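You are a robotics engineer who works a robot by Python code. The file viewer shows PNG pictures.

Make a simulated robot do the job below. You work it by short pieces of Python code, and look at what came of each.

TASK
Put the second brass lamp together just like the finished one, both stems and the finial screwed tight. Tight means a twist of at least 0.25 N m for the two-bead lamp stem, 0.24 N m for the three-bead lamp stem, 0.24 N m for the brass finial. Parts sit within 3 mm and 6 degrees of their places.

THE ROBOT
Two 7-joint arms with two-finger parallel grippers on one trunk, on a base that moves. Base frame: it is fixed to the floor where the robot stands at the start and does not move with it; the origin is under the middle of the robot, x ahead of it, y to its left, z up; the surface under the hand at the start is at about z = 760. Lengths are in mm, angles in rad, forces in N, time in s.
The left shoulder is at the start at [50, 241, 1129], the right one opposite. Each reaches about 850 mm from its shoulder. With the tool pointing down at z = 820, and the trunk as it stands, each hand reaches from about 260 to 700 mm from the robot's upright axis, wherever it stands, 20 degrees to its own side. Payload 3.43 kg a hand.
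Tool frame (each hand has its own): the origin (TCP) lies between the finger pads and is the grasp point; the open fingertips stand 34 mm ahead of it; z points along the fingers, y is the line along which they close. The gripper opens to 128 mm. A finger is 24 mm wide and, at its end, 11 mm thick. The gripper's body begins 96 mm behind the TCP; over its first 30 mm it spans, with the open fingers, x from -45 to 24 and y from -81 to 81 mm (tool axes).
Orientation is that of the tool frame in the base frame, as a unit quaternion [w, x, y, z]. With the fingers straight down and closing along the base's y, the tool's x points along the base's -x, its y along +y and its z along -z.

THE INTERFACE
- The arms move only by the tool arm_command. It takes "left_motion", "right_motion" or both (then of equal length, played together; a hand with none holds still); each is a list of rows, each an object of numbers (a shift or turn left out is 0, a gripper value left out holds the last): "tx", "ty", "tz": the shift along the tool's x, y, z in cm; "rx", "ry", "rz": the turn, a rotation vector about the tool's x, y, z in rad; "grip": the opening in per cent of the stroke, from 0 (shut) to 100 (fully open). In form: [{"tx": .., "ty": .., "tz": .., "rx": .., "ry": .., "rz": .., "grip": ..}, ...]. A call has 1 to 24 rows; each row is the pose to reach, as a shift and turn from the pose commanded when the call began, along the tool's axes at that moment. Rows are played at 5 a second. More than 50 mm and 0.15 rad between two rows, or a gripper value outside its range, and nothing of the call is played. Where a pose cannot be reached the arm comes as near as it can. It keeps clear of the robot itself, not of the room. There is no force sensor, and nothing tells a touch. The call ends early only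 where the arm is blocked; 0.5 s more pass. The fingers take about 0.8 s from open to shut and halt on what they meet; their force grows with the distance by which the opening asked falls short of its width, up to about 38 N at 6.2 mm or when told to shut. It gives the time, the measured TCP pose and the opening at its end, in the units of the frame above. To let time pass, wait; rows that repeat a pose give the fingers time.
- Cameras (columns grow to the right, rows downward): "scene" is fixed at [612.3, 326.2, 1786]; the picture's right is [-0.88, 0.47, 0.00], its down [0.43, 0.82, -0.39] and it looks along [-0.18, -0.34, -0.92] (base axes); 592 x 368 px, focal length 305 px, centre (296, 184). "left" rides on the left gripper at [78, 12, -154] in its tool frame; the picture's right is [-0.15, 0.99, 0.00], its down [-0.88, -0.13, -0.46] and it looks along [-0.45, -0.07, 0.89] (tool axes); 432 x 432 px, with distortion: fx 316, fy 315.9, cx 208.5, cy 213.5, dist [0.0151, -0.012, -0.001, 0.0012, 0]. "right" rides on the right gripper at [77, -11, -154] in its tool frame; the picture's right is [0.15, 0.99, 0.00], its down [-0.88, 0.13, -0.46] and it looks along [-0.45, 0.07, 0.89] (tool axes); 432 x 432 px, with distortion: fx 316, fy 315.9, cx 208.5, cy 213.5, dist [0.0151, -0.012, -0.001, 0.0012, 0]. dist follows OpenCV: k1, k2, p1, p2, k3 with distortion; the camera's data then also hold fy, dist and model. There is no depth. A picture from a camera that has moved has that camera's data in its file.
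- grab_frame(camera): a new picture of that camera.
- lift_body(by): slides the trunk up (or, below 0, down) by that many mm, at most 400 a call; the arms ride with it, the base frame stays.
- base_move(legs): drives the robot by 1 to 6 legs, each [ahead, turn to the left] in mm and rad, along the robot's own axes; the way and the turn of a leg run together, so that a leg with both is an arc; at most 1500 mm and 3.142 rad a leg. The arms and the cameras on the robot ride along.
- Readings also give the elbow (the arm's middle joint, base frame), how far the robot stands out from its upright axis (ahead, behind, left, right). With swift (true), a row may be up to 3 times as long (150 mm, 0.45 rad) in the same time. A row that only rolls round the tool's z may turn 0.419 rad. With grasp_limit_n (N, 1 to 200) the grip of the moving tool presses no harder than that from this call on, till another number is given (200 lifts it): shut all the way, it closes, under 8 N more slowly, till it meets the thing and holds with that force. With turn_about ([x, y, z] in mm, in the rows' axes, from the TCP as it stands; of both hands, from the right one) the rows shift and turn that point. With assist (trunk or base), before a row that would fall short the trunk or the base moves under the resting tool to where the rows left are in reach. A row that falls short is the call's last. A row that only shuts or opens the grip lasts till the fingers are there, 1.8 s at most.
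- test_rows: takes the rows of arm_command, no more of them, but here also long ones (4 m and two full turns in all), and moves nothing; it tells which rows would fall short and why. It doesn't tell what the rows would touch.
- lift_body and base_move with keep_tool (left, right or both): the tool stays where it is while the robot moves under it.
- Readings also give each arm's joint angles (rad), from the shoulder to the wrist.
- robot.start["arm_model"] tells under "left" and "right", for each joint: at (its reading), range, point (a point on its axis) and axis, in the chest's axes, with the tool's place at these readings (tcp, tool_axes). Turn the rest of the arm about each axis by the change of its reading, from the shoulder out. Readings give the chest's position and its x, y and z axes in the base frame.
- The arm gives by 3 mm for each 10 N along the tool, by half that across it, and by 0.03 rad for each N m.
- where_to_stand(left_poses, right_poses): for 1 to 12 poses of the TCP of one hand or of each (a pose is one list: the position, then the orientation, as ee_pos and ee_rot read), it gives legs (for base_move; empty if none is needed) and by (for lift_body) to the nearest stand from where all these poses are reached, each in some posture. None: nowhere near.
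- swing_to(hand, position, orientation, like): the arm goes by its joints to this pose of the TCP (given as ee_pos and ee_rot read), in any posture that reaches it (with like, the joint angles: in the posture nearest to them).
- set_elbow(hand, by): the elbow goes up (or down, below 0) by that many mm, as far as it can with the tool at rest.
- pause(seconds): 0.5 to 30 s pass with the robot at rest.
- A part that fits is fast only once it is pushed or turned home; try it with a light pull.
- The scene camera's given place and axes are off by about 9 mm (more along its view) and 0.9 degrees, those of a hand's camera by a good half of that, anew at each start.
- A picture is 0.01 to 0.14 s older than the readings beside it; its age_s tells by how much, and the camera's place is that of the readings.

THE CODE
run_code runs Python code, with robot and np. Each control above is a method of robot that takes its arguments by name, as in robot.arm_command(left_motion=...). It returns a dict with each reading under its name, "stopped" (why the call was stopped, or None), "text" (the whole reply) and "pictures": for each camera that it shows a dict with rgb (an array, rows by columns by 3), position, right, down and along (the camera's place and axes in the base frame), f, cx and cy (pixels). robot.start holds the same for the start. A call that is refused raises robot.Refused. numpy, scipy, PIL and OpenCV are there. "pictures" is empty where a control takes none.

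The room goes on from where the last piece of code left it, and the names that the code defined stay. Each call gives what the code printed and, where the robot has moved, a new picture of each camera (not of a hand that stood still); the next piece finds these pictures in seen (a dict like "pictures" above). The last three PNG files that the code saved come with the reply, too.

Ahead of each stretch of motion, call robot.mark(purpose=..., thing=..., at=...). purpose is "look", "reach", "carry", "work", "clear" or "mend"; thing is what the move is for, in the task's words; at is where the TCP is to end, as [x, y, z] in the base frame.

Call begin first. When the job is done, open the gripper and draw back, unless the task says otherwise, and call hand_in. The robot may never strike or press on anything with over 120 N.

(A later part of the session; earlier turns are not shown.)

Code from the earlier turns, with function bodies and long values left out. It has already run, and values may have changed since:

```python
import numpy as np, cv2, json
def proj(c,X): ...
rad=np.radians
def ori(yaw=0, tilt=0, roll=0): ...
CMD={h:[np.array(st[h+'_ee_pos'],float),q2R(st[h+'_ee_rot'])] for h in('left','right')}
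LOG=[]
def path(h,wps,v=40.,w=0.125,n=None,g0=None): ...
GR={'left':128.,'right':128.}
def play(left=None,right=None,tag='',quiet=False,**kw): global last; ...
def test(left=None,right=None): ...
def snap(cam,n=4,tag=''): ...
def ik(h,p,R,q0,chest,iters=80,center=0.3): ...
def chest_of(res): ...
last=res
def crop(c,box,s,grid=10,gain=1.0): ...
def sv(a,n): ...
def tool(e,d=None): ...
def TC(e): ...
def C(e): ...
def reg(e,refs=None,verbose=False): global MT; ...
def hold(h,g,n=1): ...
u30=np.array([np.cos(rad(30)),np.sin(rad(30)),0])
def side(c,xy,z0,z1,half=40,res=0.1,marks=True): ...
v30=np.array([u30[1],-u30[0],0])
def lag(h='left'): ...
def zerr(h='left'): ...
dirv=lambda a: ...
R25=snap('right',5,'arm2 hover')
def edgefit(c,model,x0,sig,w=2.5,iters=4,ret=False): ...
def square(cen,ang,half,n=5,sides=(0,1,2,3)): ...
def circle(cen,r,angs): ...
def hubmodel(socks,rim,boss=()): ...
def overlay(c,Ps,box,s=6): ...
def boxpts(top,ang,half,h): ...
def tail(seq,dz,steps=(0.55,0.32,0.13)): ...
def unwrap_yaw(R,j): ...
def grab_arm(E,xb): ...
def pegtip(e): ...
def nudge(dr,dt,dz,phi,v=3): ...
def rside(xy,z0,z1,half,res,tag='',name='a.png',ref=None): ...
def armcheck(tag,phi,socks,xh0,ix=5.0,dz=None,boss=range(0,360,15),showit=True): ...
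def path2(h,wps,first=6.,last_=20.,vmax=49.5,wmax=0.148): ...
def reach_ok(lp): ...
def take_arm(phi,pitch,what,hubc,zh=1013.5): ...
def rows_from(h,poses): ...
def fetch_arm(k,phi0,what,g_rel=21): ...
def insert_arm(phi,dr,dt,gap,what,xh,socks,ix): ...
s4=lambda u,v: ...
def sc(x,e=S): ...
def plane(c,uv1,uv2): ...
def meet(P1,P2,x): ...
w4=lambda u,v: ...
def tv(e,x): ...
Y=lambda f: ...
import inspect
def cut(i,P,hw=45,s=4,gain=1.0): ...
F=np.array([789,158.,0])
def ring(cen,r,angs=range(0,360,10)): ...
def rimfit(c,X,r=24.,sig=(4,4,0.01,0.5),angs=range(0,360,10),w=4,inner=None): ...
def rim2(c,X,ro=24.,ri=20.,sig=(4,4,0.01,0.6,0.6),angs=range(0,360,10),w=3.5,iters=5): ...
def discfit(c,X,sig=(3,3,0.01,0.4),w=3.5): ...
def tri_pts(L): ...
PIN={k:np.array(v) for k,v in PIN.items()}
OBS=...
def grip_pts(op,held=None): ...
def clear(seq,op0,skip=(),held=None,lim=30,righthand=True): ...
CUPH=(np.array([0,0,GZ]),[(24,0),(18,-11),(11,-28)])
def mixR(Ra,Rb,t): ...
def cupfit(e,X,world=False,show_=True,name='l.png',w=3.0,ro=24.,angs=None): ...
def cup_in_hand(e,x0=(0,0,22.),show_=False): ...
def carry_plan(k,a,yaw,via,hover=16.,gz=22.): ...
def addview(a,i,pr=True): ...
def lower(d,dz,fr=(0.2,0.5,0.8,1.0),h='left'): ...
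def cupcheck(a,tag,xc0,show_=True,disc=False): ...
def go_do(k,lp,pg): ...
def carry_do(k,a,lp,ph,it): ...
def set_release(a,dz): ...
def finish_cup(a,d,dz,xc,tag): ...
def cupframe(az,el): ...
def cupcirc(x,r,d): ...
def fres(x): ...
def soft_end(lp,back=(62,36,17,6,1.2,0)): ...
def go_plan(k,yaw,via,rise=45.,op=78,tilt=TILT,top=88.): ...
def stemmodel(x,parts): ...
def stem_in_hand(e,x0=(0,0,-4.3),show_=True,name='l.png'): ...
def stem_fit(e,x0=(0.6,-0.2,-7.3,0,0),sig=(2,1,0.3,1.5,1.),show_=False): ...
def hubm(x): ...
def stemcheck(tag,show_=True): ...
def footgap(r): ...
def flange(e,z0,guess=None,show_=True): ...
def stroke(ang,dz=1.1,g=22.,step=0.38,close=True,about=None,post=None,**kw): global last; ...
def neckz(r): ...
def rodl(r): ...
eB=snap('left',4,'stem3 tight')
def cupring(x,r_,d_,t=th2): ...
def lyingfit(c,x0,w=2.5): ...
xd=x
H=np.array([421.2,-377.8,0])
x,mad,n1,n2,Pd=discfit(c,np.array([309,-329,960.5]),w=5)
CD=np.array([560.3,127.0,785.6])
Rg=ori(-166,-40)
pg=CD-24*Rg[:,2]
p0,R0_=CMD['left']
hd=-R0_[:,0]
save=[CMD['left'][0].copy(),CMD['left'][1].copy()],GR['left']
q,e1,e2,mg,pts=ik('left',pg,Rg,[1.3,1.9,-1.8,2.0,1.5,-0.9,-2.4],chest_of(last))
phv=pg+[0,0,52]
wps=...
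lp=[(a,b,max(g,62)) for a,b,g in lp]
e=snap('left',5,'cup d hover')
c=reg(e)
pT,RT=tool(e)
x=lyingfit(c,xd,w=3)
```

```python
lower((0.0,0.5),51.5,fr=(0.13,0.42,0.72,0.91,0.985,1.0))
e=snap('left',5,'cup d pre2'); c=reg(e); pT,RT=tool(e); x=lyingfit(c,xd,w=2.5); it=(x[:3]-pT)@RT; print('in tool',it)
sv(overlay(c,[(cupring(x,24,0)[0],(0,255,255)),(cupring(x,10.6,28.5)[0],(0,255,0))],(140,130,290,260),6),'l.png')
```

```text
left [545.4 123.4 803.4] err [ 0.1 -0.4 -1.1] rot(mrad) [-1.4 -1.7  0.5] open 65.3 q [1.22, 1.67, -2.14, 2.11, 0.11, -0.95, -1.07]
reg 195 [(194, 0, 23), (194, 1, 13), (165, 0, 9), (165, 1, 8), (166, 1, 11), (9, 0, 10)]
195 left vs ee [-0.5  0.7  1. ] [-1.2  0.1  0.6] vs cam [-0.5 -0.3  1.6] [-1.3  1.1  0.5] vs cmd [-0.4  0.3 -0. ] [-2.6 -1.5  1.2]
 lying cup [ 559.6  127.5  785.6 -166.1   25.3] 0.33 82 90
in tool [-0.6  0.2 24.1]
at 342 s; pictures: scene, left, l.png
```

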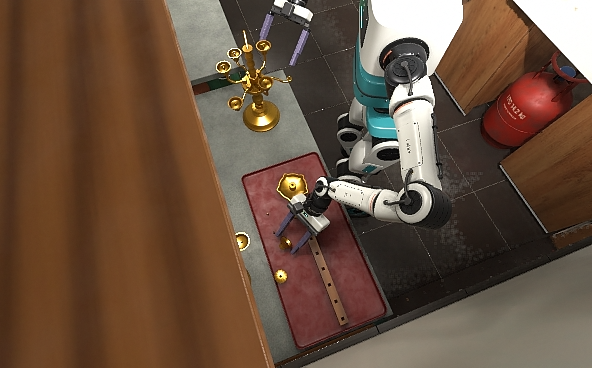

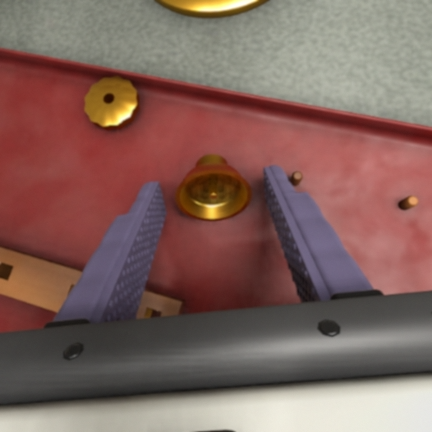

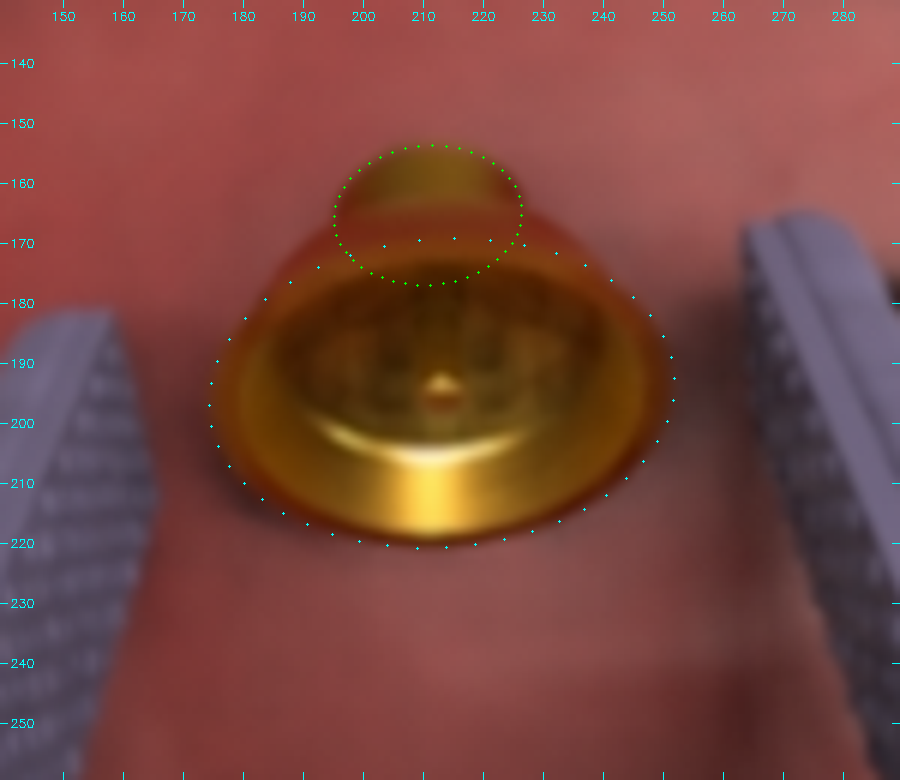

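```python
play(left=hold('left',40))
e=snap('left',4,'cup d held'); c=C(e); pT,RT=tool(e)
def cup_tool(e,x0,t0,w=2.2,sig=(2,1,1.0,3)):
    """rim centre in the tool and the cup's lean about the tool's y (deg)"""
    ct=TC(e); t=np.radians([a for a in range(0,360,8) if not(62<a<118 or 242<a<298)]); tf=np.radians(np.arange(-60,61,10.))
    def fr(a): return np.array([np.cos(rad(a)),0,-np.sin(rad(a))]),np.array([0,1.,0]),np.array([np.sin(rad(a)),0,np.cos(rad(a))])
    def m(x):
        ex,ey,dn=fr(x[3]); U=lambda t:np.cos(t)[:,None]*ex+np.sin(t)[:,None]*ey; T=lambda t:-np.sin(t)[:,None]*ex+np.cos(t)[:,None]*ey
        return np.r_[x[:3]+24*U(t),x[:3]+20.6*U(t),x[:3]+28.5*dn+10.6*U(tf)],np.r_[T(t),T(t),T(tf)]
    x,mad,n1,n2=edgefit(ct,m,[*x0,t0],sig,w=w,iters=6); dn=fr(x[3])[2]; print(' cup in hand',np.round(x,2).tolist(),round(mad,2),n1,n2)
    return x,x[:3]+28.5*dn,m(x)[0],dn
xc,foot,P,dn=cup_tool(e,it,24.7); sv(overlay(TC(e),[(P,(0,255,255))],(150,130,280,240),6),'l.png')
PIN[162]=np.array([308.5,-333.0,960.5]); OBS['pin162']=(308.5,-333,9,935,974)
p0,R0_=CMD['left']; Rl=ori(-115,xc[3]); ph=PIN[162]+[0,0,13+19]-Rl@foot
wps=[(p0+[0,0,42],R0_,None),(np.array([535,70,945.]),mixR(R0_,Rl,0.2),None),(np.array([470,-90,1045.]),mixR(R0_,Rl,0.65),None),(np.array([335,-265,1085.]),Rl,None),(ph+[0,0,22],Rl,None),(ph,Rl,None)]
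lp=path2('left',wps); clear(lp[1:],48,skip=('cupd','pin162','peg3'),held=CUPH,lim=40); print(reach_ok(lp),len(lp))
for x in lp: print(np.round(x[0]),end='')
```

```text
left [546.  122.9 804. ] err [ 0.7 -0.9 -0.5] rot(mrad) [-1.4 -1.7  0.5] open 45.3 q [1.22, 1.66, -2.14, 2.12, 0.11, -0.95, -1.07]
 cup in hand [0.46, 0.05, 23.73, 23.94] 0.29 68 75
  rows 17 gaps {'pin102': (18, 12), 'finial2': (38, 0), 'finial3': (33, 0)}
True 18
[545. 124. 810.][545. 124. 829.][544. 117. 876.][540.  93. 917.][533.  63. 952.][523.  31. 981.][ 509.   -7. 1006.][ 492.  -46. 1027.][ 473.  -85. 1043.][ 448. -123. 1056.][ 418. -158. 1068.][ 387. -193. 1077.][ 357. -230. 1083.][ 332. -271. 1085.][ 316. -315. 1075.][ 312. -325. 1056.][ 312. -325. 1046.][ 312. -325. 1043.]
at 344 s; pictures: scene, left, l.png
```

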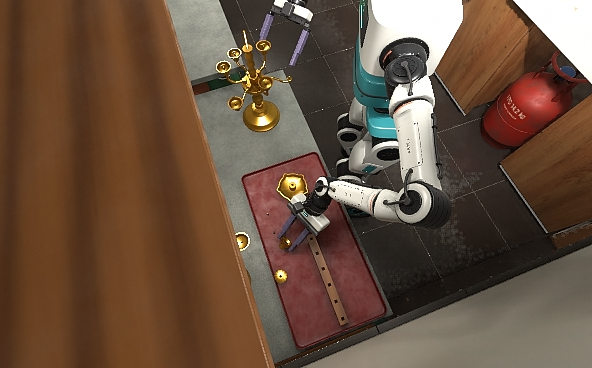

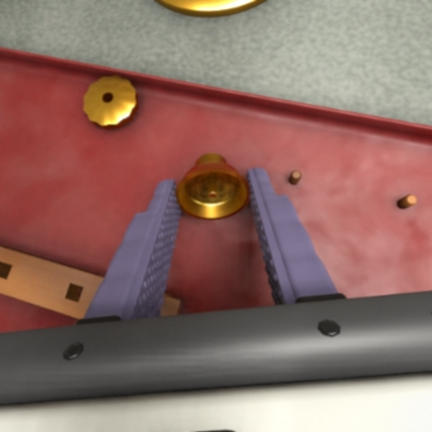

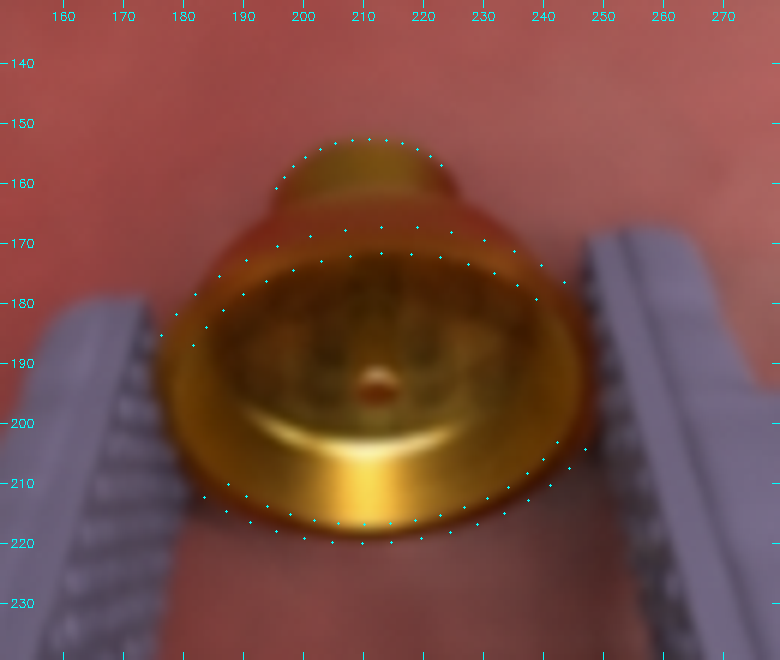

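```python
Rl=ori(-115,24.3)
wps=[(p0+[0,0,42],R0_,None),(np.array([535,70,945.]),mixR(R0_,Rl,0.2),None),(np.array([465,-90,1052.]),mixR(R0_,Rl,0.65),None),(np.array([328,-258,1096.]),Rl,None),(ph+[0,0,24],Rl,None),(ph,Rl,None)]
lp=path2('left',wps); clear(lp[1:],48,skip=('cupd','pin162','peg3'),held=CUPH,lim=40)
if reach_ok(lp):
    robot.mark(purpose='carry',thing='lamp cup',at=ph.tolist())
    play(left=lp); OBS.pop('cupd')
    e=snap('left',5,'cup d hover2'); c=reg(e); pT,RT=tool(e); xc,foot,P,dn=cup_tool(e,xc[:3],xc[3],w=3); fw=pT+RT@foot
    x,mad,n1,n2,Pd=discfit(c,PIN[162]); print(' disc',np.round(x,1),round(mad,2),n1,'foot',fw,'foot-pin',fw-x[:3]-0.4*dirv(157),'cup axis',RT@dn)
    sv(overlay(c,[(pT+P@RT.T,(0,255,255)),(Pd,(0,255,0)),(x[None,:3]+[0,0,12],(255,0,255))],(150,100,280,240),6),'l.png')
    r=rside(PIN[162],930,1030,45,0.12)
```

```text
rows 17 gaps {'pin102': (32, 12), 'finial2': (38, 0), 'finial3': (33, 0)}
left [ 312.5 -324.4 1041.2] err [ 0.2  0.2 -1.7] rot(mrad) [-2.4 -0.6 -2.4] open 45.3 q [1.65, 0.73, -1.47, 2.2, 1.7, -1.23, 0.03]
reg 197 [(7, 0, 19), (55, 0, 18), (53, 0, 18), (51, 0, 18)]
197 left vs ee [0.7 1.  1.7] [-2.   0.3  1.4] vs cam [1.6 1.7 1.2] [-1.1 -0.3 -1.2] vs cmd [ 0.8  1.3 -0. ] [-4.4 -0.3 -1. ]
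 cup in hand [0.66, -0.03, 23.72, 23.9] 0.18 74 75
 disc [ 308.9 -332.7  960.5    9.4] 0.24 20 foot [ 309.2 -332.1  992.5] foot-pin [ 0.7  0.5 32. ] cup axis [-0. -0. -1.]
at 348 s; pictures: scene, left, l.png, a.png
```

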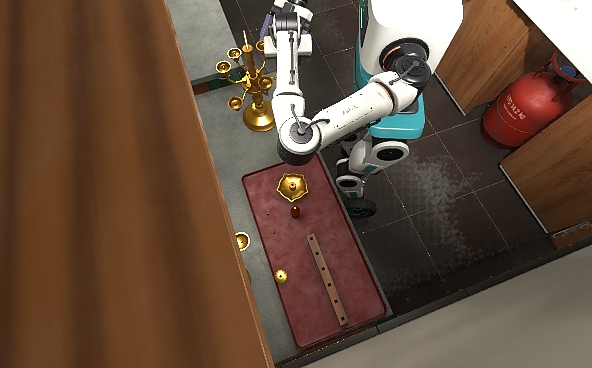

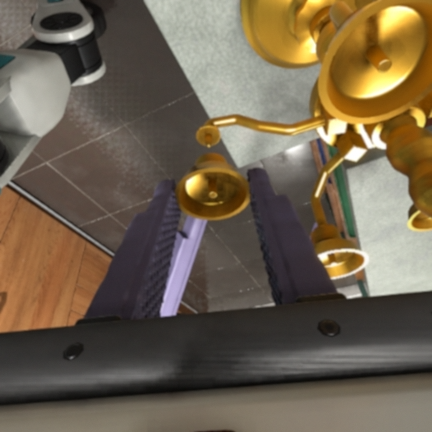

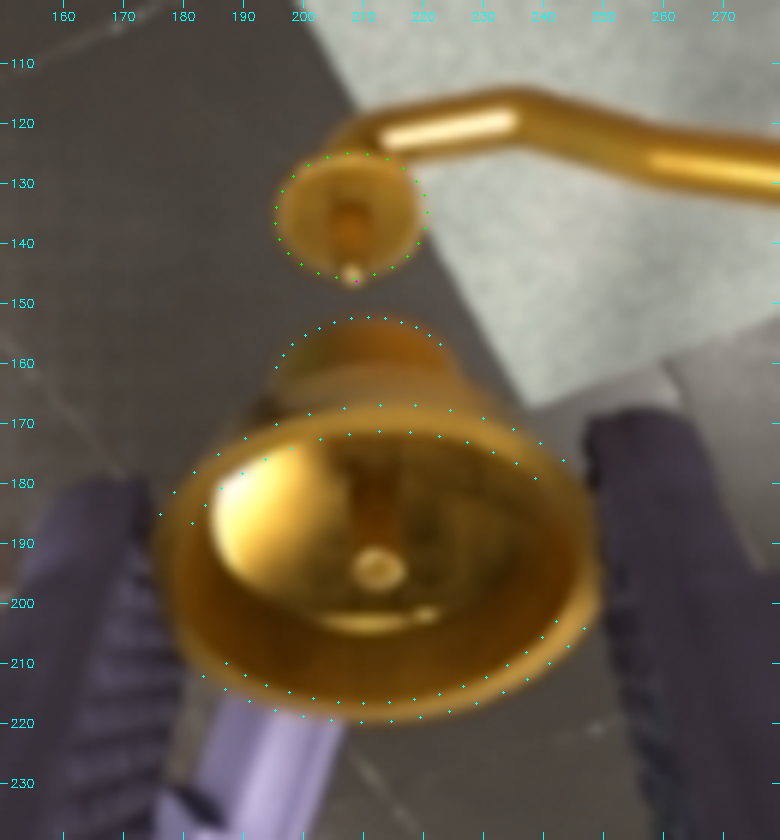

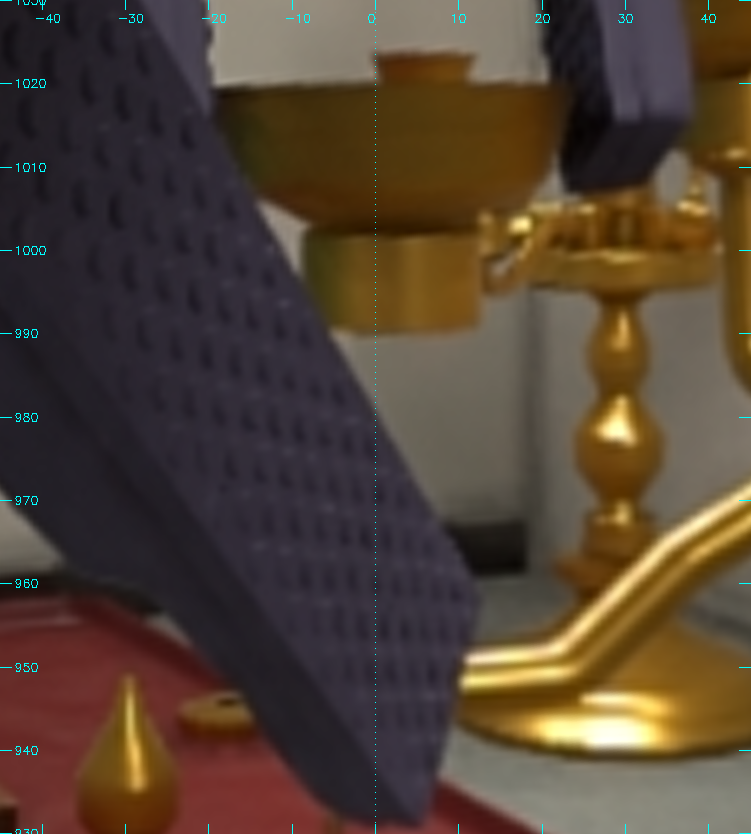

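```python
PIN[162]=np.array([308.8,-332.7,960.7])
robot.mark(purpose='carry',thing='lamp cup',at=(CMD['left'][0]+[-0.6,-0.5,-32]).tolist())
lower((-0.55,-0.45),23.,fr=(0.15,0.42,0.7,0.9,1.0))
e=snap('left',5,'cup d on'); c=reg(e); pT,RT=tool(e); xc,foot,P,dn=cup_tool(e,xc[:3],xc[3]); fw=pT+RT@foot
x,mad,n1,n2=edgefit(c,lambda x:ring([x[0],x[1],960.7],8.9,range(65-85,65+86,10)),PIN[162][:2],[2,2],w=2); print('disc',x,mad,n1,'foot',fw,fw[:2]-x-0.3*dirv(157)[:2],'zerr',zerr())
sv(overlay(c,[(pT+P@RT.T,(0,255,255)),(ring([*x,960.7],8.9)[0],(0,255,0))],(170,120,255,230),8),'l.png')
```

```text
left [ 310.7 -326.2 1020.8] err [-1.1 -1.1  0.9] rot(mrad) [-2.  -0.4 -0.7] open 45.3 q [1.6, 0.73, -1.5, 2.21, 1.63, -1.2, 0.03]
reg 199 [(7, 0, 20), (55, 0, 19), (53, 0, 19), (51, 0, 19)]
199 left vs ee [ 1.2  1.7 -0.6] [ 0.  -1.2 -0.1] vs cam [ 0.9 -0.4  0.8] [ 0.1 -0.2  0. ] vs cmd [0.1 0.6 0.3] [-2.  -1.6 -0.9]
 cup in hand [0.69, -0.03, 23.72, 23.91] 0.1 65 75
disc [ 309.9 -333.1] 0.2831413792598554 16 foot [ 308.  -333.   969.8] [-1.6 -0. ] zerr 0.9259410054148702
at 349 s; pictures: scene, left, l.png
```

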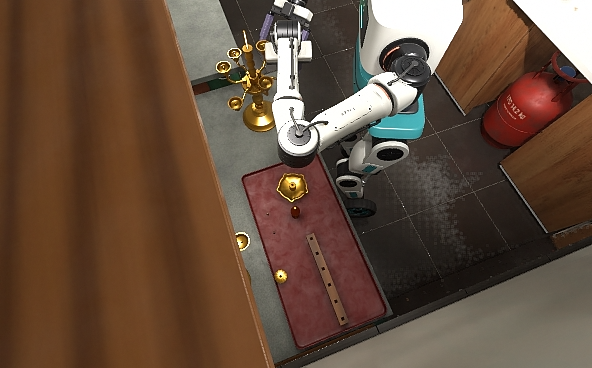

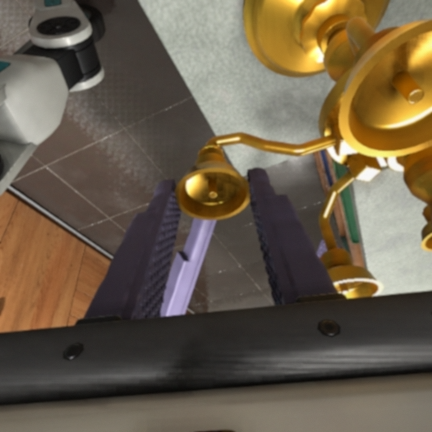

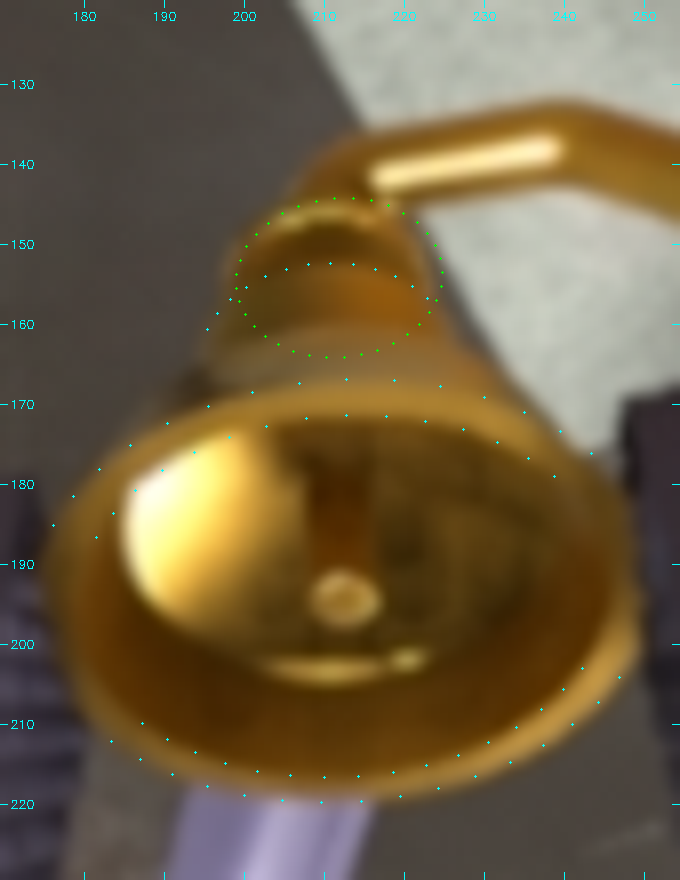

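```python
lower((0.45,0.3),9.8,fr=(0.33,0.7,0.92,1.0))
e=snap('left',5,'cup d home'); c=reg(e); pT,RT=tool(e); xc,foot,P,dn=cup_tool(e,xc[:3],xc[3]); fw=pT+RT@foot; print('foot',fw,'zerr',zerr())
if fw[2]<963 and zerr()<3.5:
    robot.mark(purpose='clear',thing='lamp cup',at=(CMD['left'][0]+[0,0,45]).tolist())
    play(left=hold('left',63)); OBS['pin162']=(308.5,-332.7,25,935,990)
    e=snap('left',5,'cup d free'); c=reg(e); x,mad,n1,n2,P=rim2(c,[308,-332.5,989],24,20.6,sig=(3,3,2,.02,.02),w=2.2); print('rim',np.round(x,1),mad,n1)
    sv(overlay(c,[(P,(0,255,255))],(150,120,280,240),6),'l.png')
```

```text
left [ 311.3 -324.5 1011.3] err [-0.9  0.3  1.2] rot(mrad) [-4.  -1.7 -2. ] open 45.3 q [1.59, 0.74, -1.52, 2.22, 1.6, -1.19, 0.03]
reg 200 [(7, 0, 24), (199, 0, 25), (55, 0, 20), (53, 0, 20)]
200 left vs ee [0.4 0.1 0.9] [-0.7 -0.7  0.7] vs cam [ 0.3 -0.5  1. ] [-1.6 -0.4 -0.1] vs cmd [-0.5  0.4  2.1] [-4.7 -2.4 -1.3]
 cup in hand [1.1, 0.02, 22.7, 24.32] 0.19 69 75
foot [ 308.3 -332.2  962.6] zerr 1.2259410054148248
left [ 313.  -324.8 1008.6] err [ 0.8 -0.  -1.5] rot(mrad) [-4.  -1.7 -2. ] open 63.5 q [1.58, 0.74, -1.52, 2.22, 1.6, -1.19, 0.03]
reg 201 [(200, 0, 29), (7, 0, 25), (199, 0, 27), (55, 0, 21)]
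201 left vs ee [-0.4  0.2  0.5] [-1.5 -0.4  0.5] vs cam [ 0.5 -0.5 -0.1] [ 1.2 -0.4  0.2] vs cmd [ 0.3  0.2 -1. ] [-5.5 -2.  -1.5]
rim [ 307.3 -332.1  989.9   24.    20.6] 0.40172972540350355 68
at 351 s; pictures: scene, left, l.png
```

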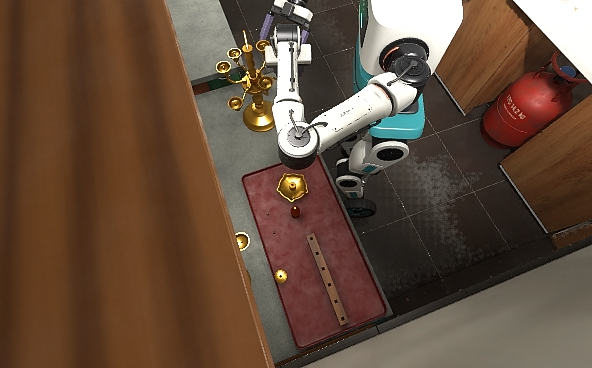

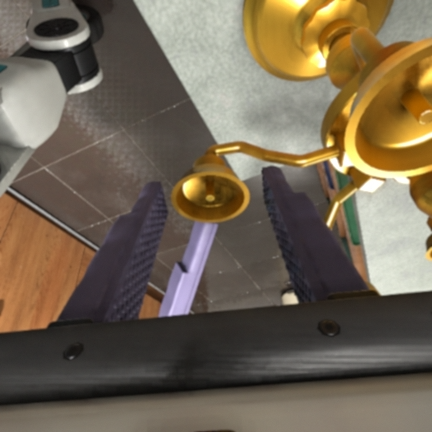

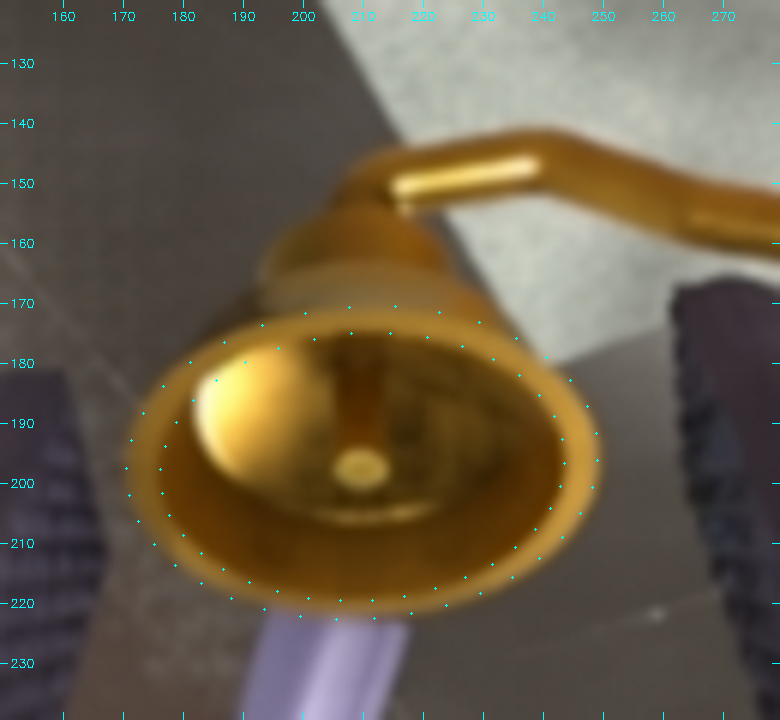

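```python
r=snap('right',10,'r'); r['d']=R25['d']; r['pr']=R25['pr']
CO=np.array([626,214,0.])
a=side(C(r),CO,752,795,30,0.1); b=side(C(LOG[160]),F,1085,1128,30,0.1)
sv(np.vstack([np.hstack([a,b])]),'a.png')
ims=[]; L=[]
for i in (143,165,166,194,195):
    cc=C(LOG[i]); u,v=np.round(proj(cc,np.array([[626,214,773.]]))[0]).astype(int)
    xo,mad,n1,n2=edgefit(cc,lambda x:ring([x[0],x[1],777.5],x[2],range(0,360,20)),[626,214,4.3],[3,3,.4],w=3.5); print(i,np.round(xo,1),round(mad,2),n1); L.append((cc,np.array([xo[0],xo[1],777.5])))
    ims.append(overlay(cc,[(ring([xo[0],xo[1],777.5],xo[2],range(0,360,20))[0],(0,255,255)),(ring([xo[0],xo[1],771],19.5,range(0,360,20))[0],(0,255,0))],(u-45,v-45,u+45,v+45),4))
print(tri_pts(L))
sv(np.vstack([np.hstack(ims[:3]),np.hstack(ims[3:]+[ims[0]*0])]),'b.png')
```

```text
143 [627.7 215.3   4.1] 0.08 18
165 [628.2 213.9   3.7] 0.07 18
166 [627.1 214.2   3.9] 0.05 18
194 [627.2 214.2   3.9] 0.04 18
195 [627.  214.6   4. ] 0.02 18
(array([628.2, 215. , 776. ]), array([0.3, 0.7, 0.3, 0.2, 0.5]))
at 351 s; pictures: a.png, b.png
```

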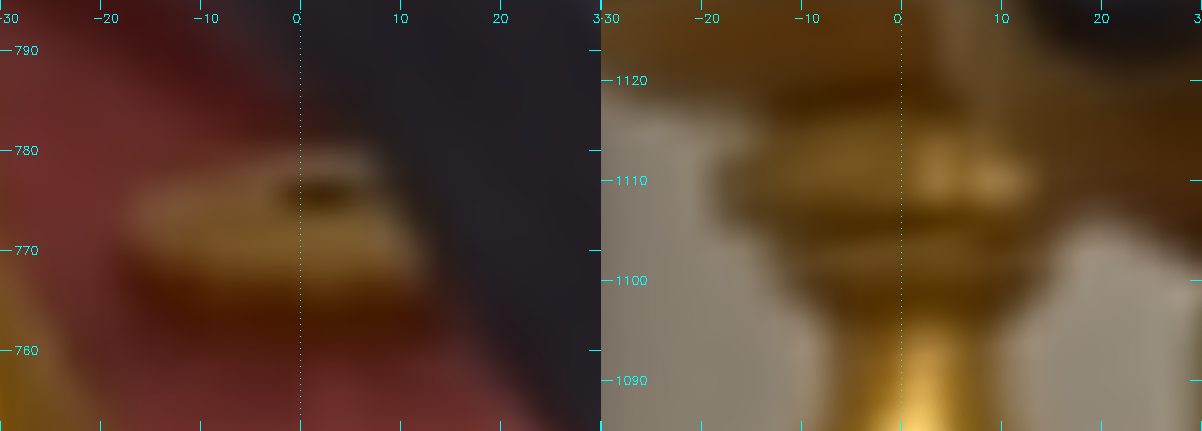

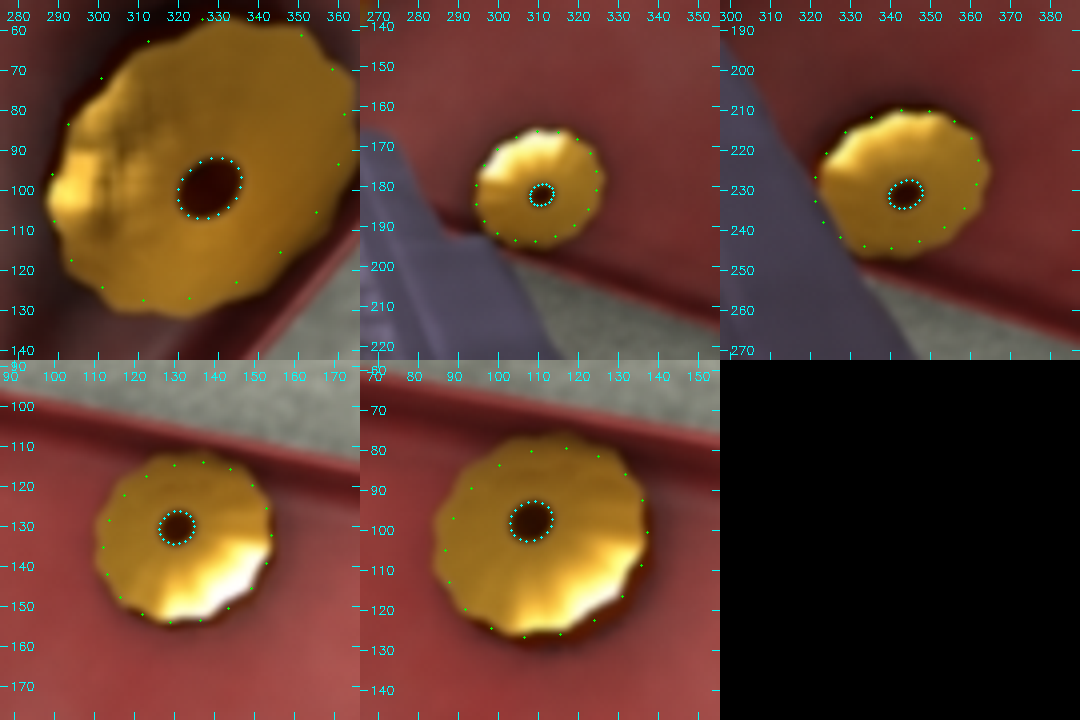

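```python
CO=np.array([628.0,214.9,772.]); OBS['collar']=(628,214.9,20.5,764,777)
src=inspect.getsource(grip_pts).replace("+58*sph","+48*sph"); exec(src)
p0,R0_=CMD['left']; Rg=ori(-8,5); pg=CO-28*Rg[:,2]; phv=pg+[0,0,34]
wps=[(p0+[0,0,42],R0_,63),(np.array([335,-250,1088.]),mixR(R0_,Rg,0.1),60),(np.array([470,-40,1030.]),mixR(R0_,Rg,0.55),58),(np.array([585,185,915.]),mixR(R0_,Rg,0.97),56),(phv+[-4,0,24],Rg,56),(phv,Rg,56)]
lp=path2('left',wps); clear(lp[1:],63,skip=('pin162',),lim=40); clear([(pg,Rg,56)],56,skip=('collar',),lim=50)
pr,Rr=CMD['right']; pr1=pr+[0,0,160]-8*u30
rp=hold('right',None,5)+path('right',[(pr1,Rr,None)],v=25)
print(len(lp),len(rp)); test(left=lp); test(right=rp)
for x in lp: print(np.round(x[0]),end='')
ch=chest_of(last)
for R,z in ((ori(-60,5),1215),(ori(-60,15),1235),(ori(50),1225),(ori(-60),1225)):
    q,e1,e2,mg,pts=ik('left',H+[0,0,z],R,[1.9,0.3,-1.5,1.46,1.87,-1.69,1.0],ch); print(np.round(q,2),round(e1,1),round(mg,2),np.round(pts[3]))
```

```text
rows 19 gaps {'collar': (25, 18), 'Flong203': (18, 18), 'Fshort143': (34, 17), 'pin102': (19, 2)}
  rows 1 gaps {'Flong203': (18, 0), 'Fshort143': (36, 0)}
20 13
every row is in reach
every row is in reach
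[ 312. -325. 1016.][ 312. -325. 1035.][ 318. -304. 1073.][ 332. -259. 1087.][ 349. -219. 1086.][ 371. -182. 1080.][ 396. -147. 1070.][ 422. -112. 1057.][ 447.  -76. 1044.][ 470.  -39. 1030.][ 492.    2. 1015.][511.  44. 999.][529.  86. 981.][548. 126. 960.][569. 163. 935.][592. 193. 906.][617. 214. 870.][624. 215. 847.][625. 215. 837.][626. 215. 834.][ 2.1  0.3 -1.6  1.3  2.  -1.7  0.6] 0.0 0.27 [ 416.  -70. 1369.]
[ 2.2  0.4 -1.5  1.5  1.9 -1.6  0.7] 0.0 0.36 [ 422.  -41. 1370.]
[ 2.2  0.2 -1.7  1.2  2.1 -1.8  2.4] 0.0 0.22 [ 398.  -87. 1386.]
[ 2.2  0.2 -1.6  1.2  2.1 -1.8  0.5] 0.0 0.18 [ 405.  -90. 1376.]
at 351 s; pictures: scene
```

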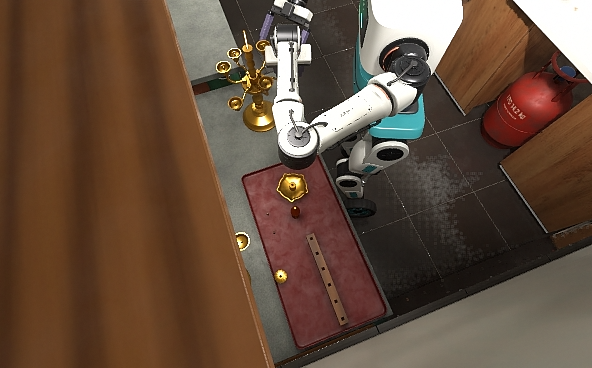

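```python
wps=[(p0+[0,0,45],R0_,63),(np.array([324,-255,1096.]),mixR(R0_,Rg,0.08),60),(np.array([470,-40,1030.]),mixR(R0_,Rg,0.55),58),(np.array([580,195,915.]),mixR(R0_,Rg,0.97),56),(phv+[-5,2,24],Rg,56),(phv,Rg,56)]
lp=path2('left',wps); clear(lp[1:],63,skip=('pin162',),lim=40)
if reach_ok(lp):
    robot.mark(purpose='reach',thing='small fluted collar',at=pg.tolist())
    play(left=lp,right=rp)
    e=snap('left',5,'collar2 hover'); c=reg(e); pT,RT=tool(e)
    xo,mad,n1,n2=edgefit(c,lambda x:ring([x[0],x[1],776.3],x[2],range(0,360,20)),[628,214.9,4.0],[3,3,.4],w=3.5); print(np.round(xo,1),round(mad,2),n1)
    L.append((c,np.array([xo[0],xo[1],776.3]))); print(tri_pts(L))
    print('move',np.array([xo[0],xo[1],772])-28*RT[:,2]-pT)
    sv(overlay(c,[(ring([xo[0],xo[1],776.3],xo[2],range(0,360,20))[0],(0,255,255)),(ring([xo[0],xo[1],772],20.2,range(0,360,10))[0],(0,255,0))],(140,100,290,230),6),'l.png')
    R26=snap('right',8,'right high'); cr=reg(R26); sv(side(cr,H,1020,1215,70,0.2),'a.png')
```

```text
rows 20 gaps {'collar': (25, 19), 'Flong203': (18, 19), 'Fshort143': (34, 18), 'pin102': (28, 2)}
left [625.9 215.3 834.1] err [0.3 0.1 0.2] rot(mrad) [ 0.4  3.  -2.6] open 57.3 q [1.35, 1.58, -1.81, 1.29, 1.7, -1.04, 0.09]
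right [ 282.9 -459.6 1142.8] err [ 0.2 -1.3 -0.2] rot(mrad) [ 1.2 -1.5  1.3] open 128.3 q [1.91, 1.16, -1.57, 2.33, -1.38, 0.83, -2.99]
reg 203 [(194, 0, 19), (165, 0, 8), (165, 1, 5), (195, 0, 9)]
203 left vs ee [-0.9 -0.3 -1. ] [-0.2 -0.   0.6] vs cam [ 0.  -0.3  0. ] [-0.9 -0.8 -0.8] vs cmd [-0.5 -0.2 -0.7] [ 0.2  3.  -1.9]
[627.7 214.7   4. ] 0.04 18
(array([628. , 214.9, 776.1]), array([0.3, 0.7, 0.3, 0.2, 0.5, 0.3]))
move [  0.3   0.1 -33.2]
reg 204 [(60, 0, 17), (62, 0, 17), (63, 0, 17), (65, 0, 15)]
204 right vs ee [-0.  -0.4 -0.3] [-0.7  0.9  0.5] vs cam [-0.6 -0.8 -0.1] [-0.1 -0.4 -0.3] vs cmd [ 0.1 -1.7 -0.5] [ 0.5 -0.7  1.8]
at 355 s; pictures: scene, right, left, l.png, a.png
```

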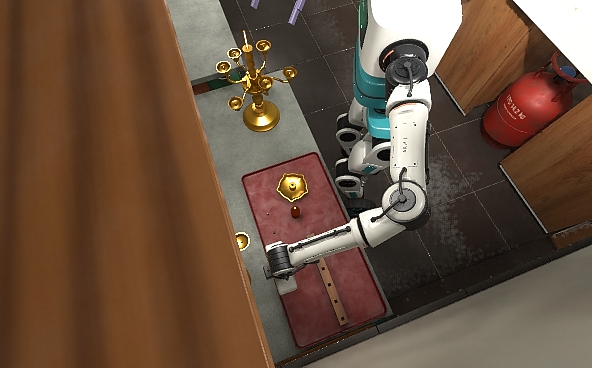

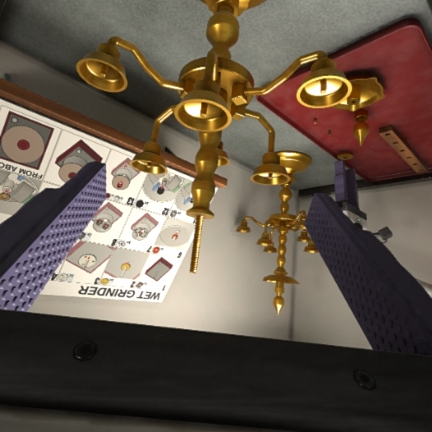

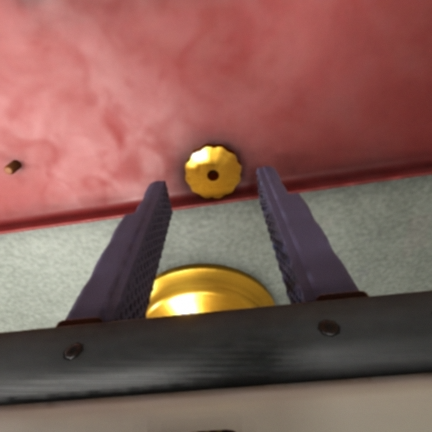

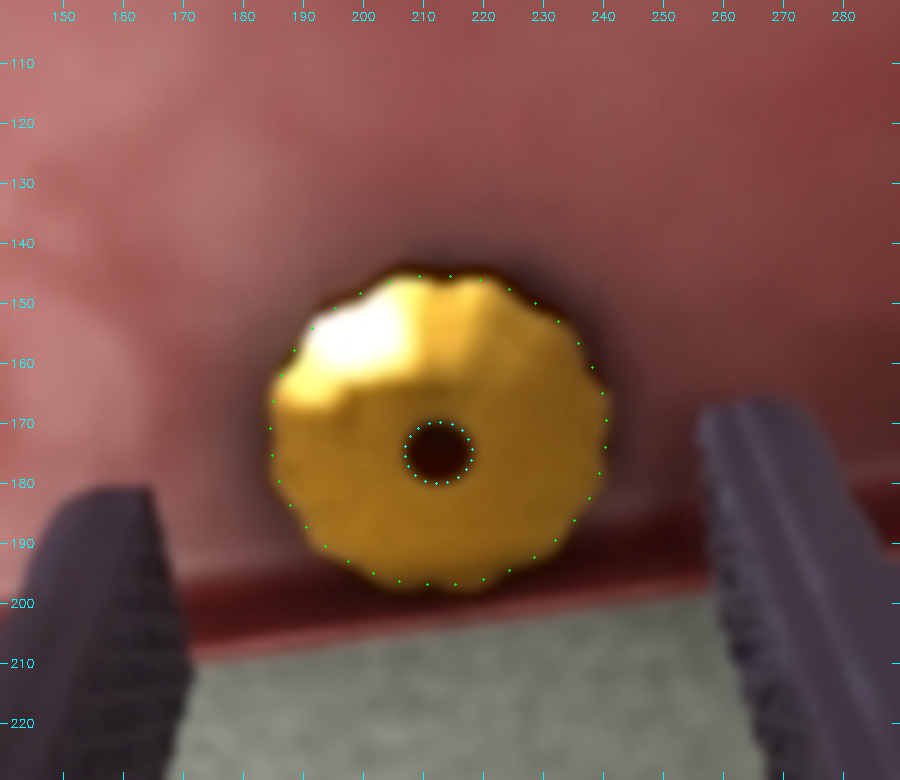

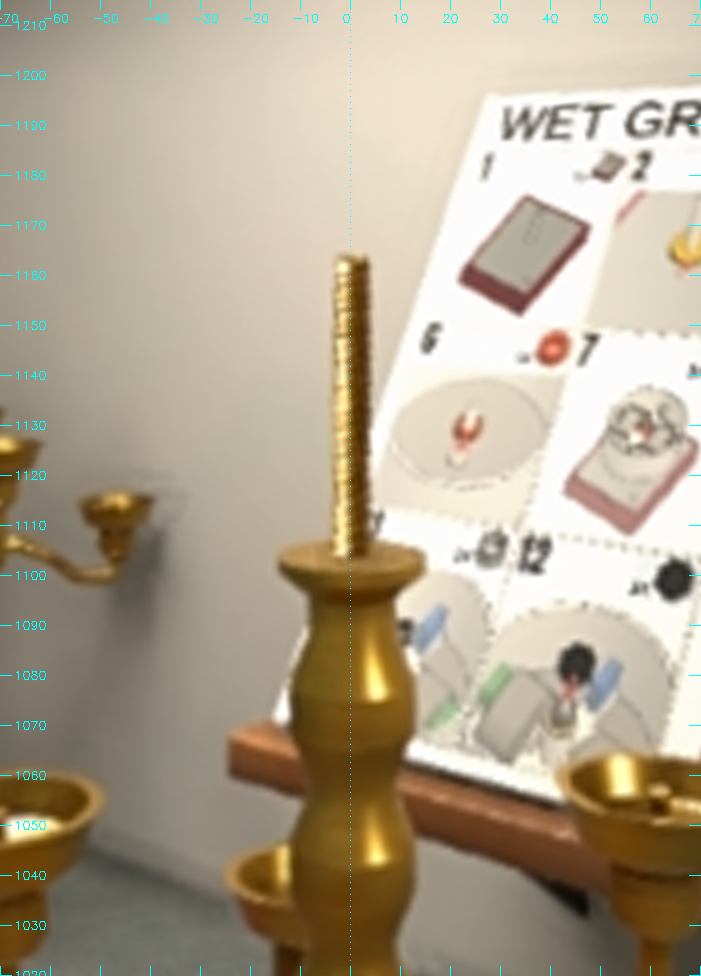

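```python
R25=R26
lower((0.4,0.1),32.4,fr=(0.2,0.55,0.83,0.96,1.0))
e=snap('left',5,'collar2 pre'); c=reg(e); pT,RT=tool(e); it=(np.array([628,214.9,776.1])-pT)@RT; print('hole in tool',it,'lowest',(pT+grip_pts(56)@RT.T)[:,2].min())
def hole_tool(e,z,x0,r0=4.0):
    x,mad,n1,n2=edgefit(TC(e),lambda x:ring([x[0],x[1],z],x[2],range(0,360,15)),[x0[0],x0[1],r0],[3,3,.4],w=3.5); print(' hole in tool',np.round(x,2),round(mad,2),n1,n2); return np.array([x[0],x[1],z])
hx=hole_tool(e,it[2],it)
```

```text
left [626.2 214.5 801.5] err [ 0.2 -0.8  0. ] rot(mrad) [ 0.5  3.  -4.6] open 57.3 q [1.28, 1.52, -1.87, 1.22, 1.77, -0.93, 0.06]
reg 205 [(203, 0, 12), (203, 1, 28), (194, 0, 12), (165, 0, 5), (195, 0, 7)]
205 left vs ee [-0.7  0.8 -0.1] [-1.2 -0.2  1.2] vs cam [-0.3 -0.7  0.6] [-0.3  2.  -1.6] vs cmd [-0.5 -0.  -0.1] [-0.7  2.8 -3.3]
hole in tool [-0.4 -0.  25.4] lowest 767.0375053083118
 hole in tool [-0.5 -0.   4. ] 0.07 24 24
at 356 s; pictures: scene, left
```

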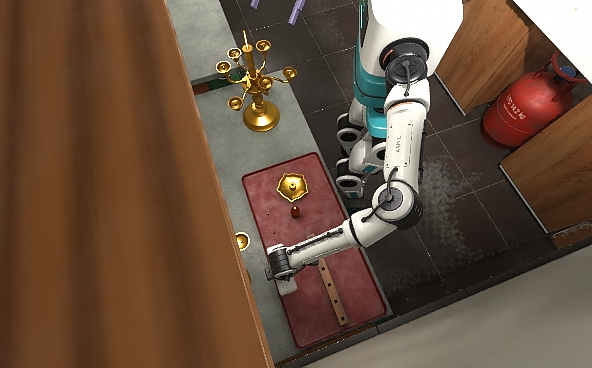

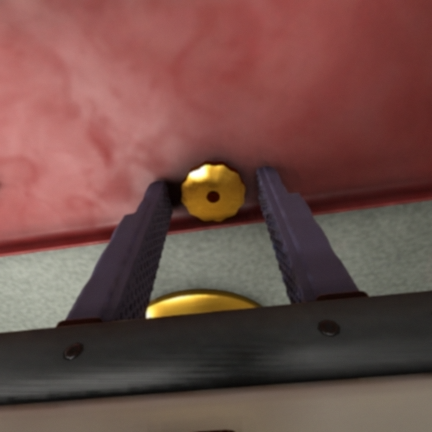

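```python
p0,R0_=CMD['left']; p1=p0-[0,0,1.4]
play(left=[(p1,R0_,52),(p1,R0_,33)])
e=snap('left',5,'collar2 held'); c=reg(e); pT,RT=tool(e); it=(np.array([628,214.9,776.1])-pT)@RT; print('hole in tool',it,'lowest',(pT+grip_pts(40)@RT.T)[:,2].min())
hx=hole_tool(e,it[2],it); sv(crop(e,(150,130,280,240),6),'l.png')
p0,R0_=CMD['left']; Rl=ori(-60,5); ph=H+[0,0,1164+12.2+14]-Rl@hx; print(ph)
wps=[(p0+[-2,0,42],R0_,None),(np.array([570,190,925.]),mixR(R0_,Rl,0.1),None),(np.array([490,10,1090.]),mixR(R0_,Rl,0.55),None),(np.array([445,-250,1228.]),Rl,None),(ph+[1,5,19],Rl,None),(ph,Rl,None)]
lp=path2('left',wps); clear(lp[1:],40,skip=('collar',),held=(hx,[(20,-4),(15,-12.2)]),lim=40); print(reach_ok(lp),len(lp))
for x in lp: print(np.round(x[0]),end='')
```

```text
left [625.6 215.3 799.9] err [-0.4 -0.  -0.2] rot(mrad) [ 0.4  1.  -4.5] open 39.0 q [1.27, 1.52, -1.87, 1.22, 1.78, -0.93, 0.06]
reg 206 [(203, 0, 8), (203, 1, 28), (205, 0, 8), (205, 1, 28), (194, 0, 12), (165, 0, 7)]
206 left vs ee [ 0.2 -0.  -0.3] [-0.5  2.1  1.4] vs cam [ 0.6 -1.3  1.5] [-0.8 -0.8  0.2] vs cmd [-0.2 -0.1 -0.5] [-0.1  3.2 -3.1]
hole in tool [-0.3 -0.  23.6] lowest 765.2803147881609
 hole in tool [-0.6 -0.1  4. ] 0.07 24 24
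[ 420.  -375.5 1213.7]
  rows 20 gaps {'Flong203': (19, 0), 'Fshort143': (34, 0), 'stud3': (17, 19)}
True 21
[626. 215. 806.][625. 215. 825.][612. 211. 871.][582. 198. 908.][558. 178. 946.][540. 149. 981.][ 524.  115. 1013.][ 510.   78. 1042.][ 498.   39. 1070.][ 487.   -1. 1098.][ 479.  -40. 1126.][ 472.  -80. 1154.][ 465. -121. 1181.][ 459. -164. 1204.][ 452. -209. 1221.][ 444. -257. 1228.][ 434. -306. 1231.][ 424. -354. 1232.][ 420. -373. 1226.][ 420. -375. 1217.][ 420. -375. 1214.]
at 357 s; pictures: scene, left, l.png
```

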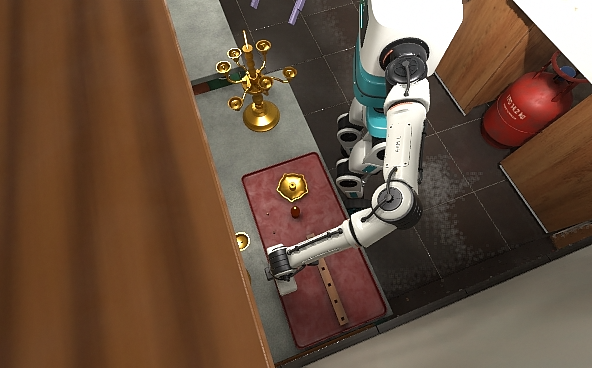

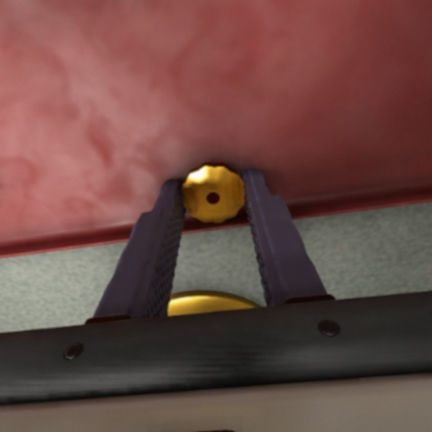

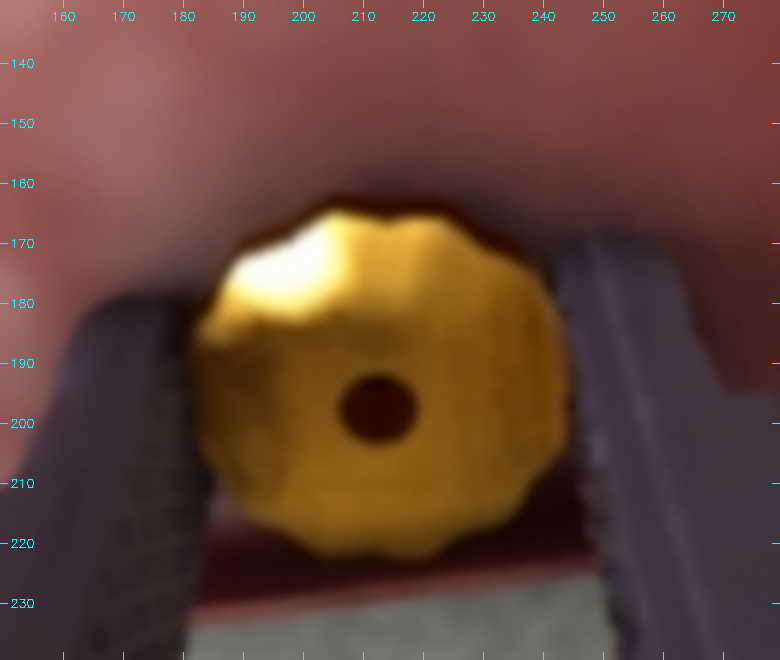

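```python
robot.mark(purpose='carry',thing='small fluted collar',at=ph.tolist())
play(left=lp); OBS.pop('collar')
def topcheck(tag,hx,r0=4.0,show_=True,box=(160,100,270,235)):
    e=snap('left',5,tag); c=reg(e); pT,RT=tool(e); h2=hole_tool(e,hx[2],hx,r0); hw=pT+RT@h2
    yw=np.degrees(np.arctan2(-RT[1,0],-RT[0,0])); angs=np.arange(yw+180-110,yw+180+111,8)
    xf,mad,n1,n2=edgefit(c,lambda x:ring([x[0],x[1],ZF],14.95,angs),H[:2],[3,3],w=3.5); print(' flange',np.round(xf,2),round(mad,2),n1,n2,'hole world',np.round(hw,2),'hole-axis u,v',np.round([(hw[:2]-xf)@u30[:2],(hw[:2]-xf)@v30[:2]],2),'zerr %.1f'%zerr())
    if show_: sv(overlay(c,[(ring([*xf,ZF],14.95,angs)[0],(0,255,0)),(ring(hw,r0,range(0,360,30))[0],(0,255,255)),(ring([*xf,1164],3.6,range(0,360,30))[0],(255,0,255))],box,7),'l.png')
    return e,hw,xf
ZF=1103.
e,hw,xf=topcheck('collar2 hover2',hx)
r=rside(H,1140,1205,35,0.08)
```

```text
left [ 419.  -374.9 1213.5] err [-1.   0.6 -0.2] rot(mrad) [-4.1  1.9  3.3] open 39.0 q [2.12, 0.3, -1.58, 1.35, 2.01, -1.75, 0.61]
reg 207 [(51, 0, 30), (53, 0, 30), (55, 0, 30), (175, 0, 30)]
207 left vs ee [ 0.6  0.8 -0.7] [-2.6  0.2  0.6] vs cam [ 0.8  1.2 -0.6] [-2.7  1.4 -2.3] vs cmd [-0.4  1.3 -0.8] [-6.7  2.2  3.9]
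 hole in tool [-0.7 -0.2  4.1] 0.07 24 24
 flange [ 420.7 -377.1] 0.15 28 28 hole world [ 420.8 -376.7 1189.4] hole-axis u,v [ 0.2 -0.3] zerr -0.2
at 362 s; pictures: scene, left, l.png, a.png
```

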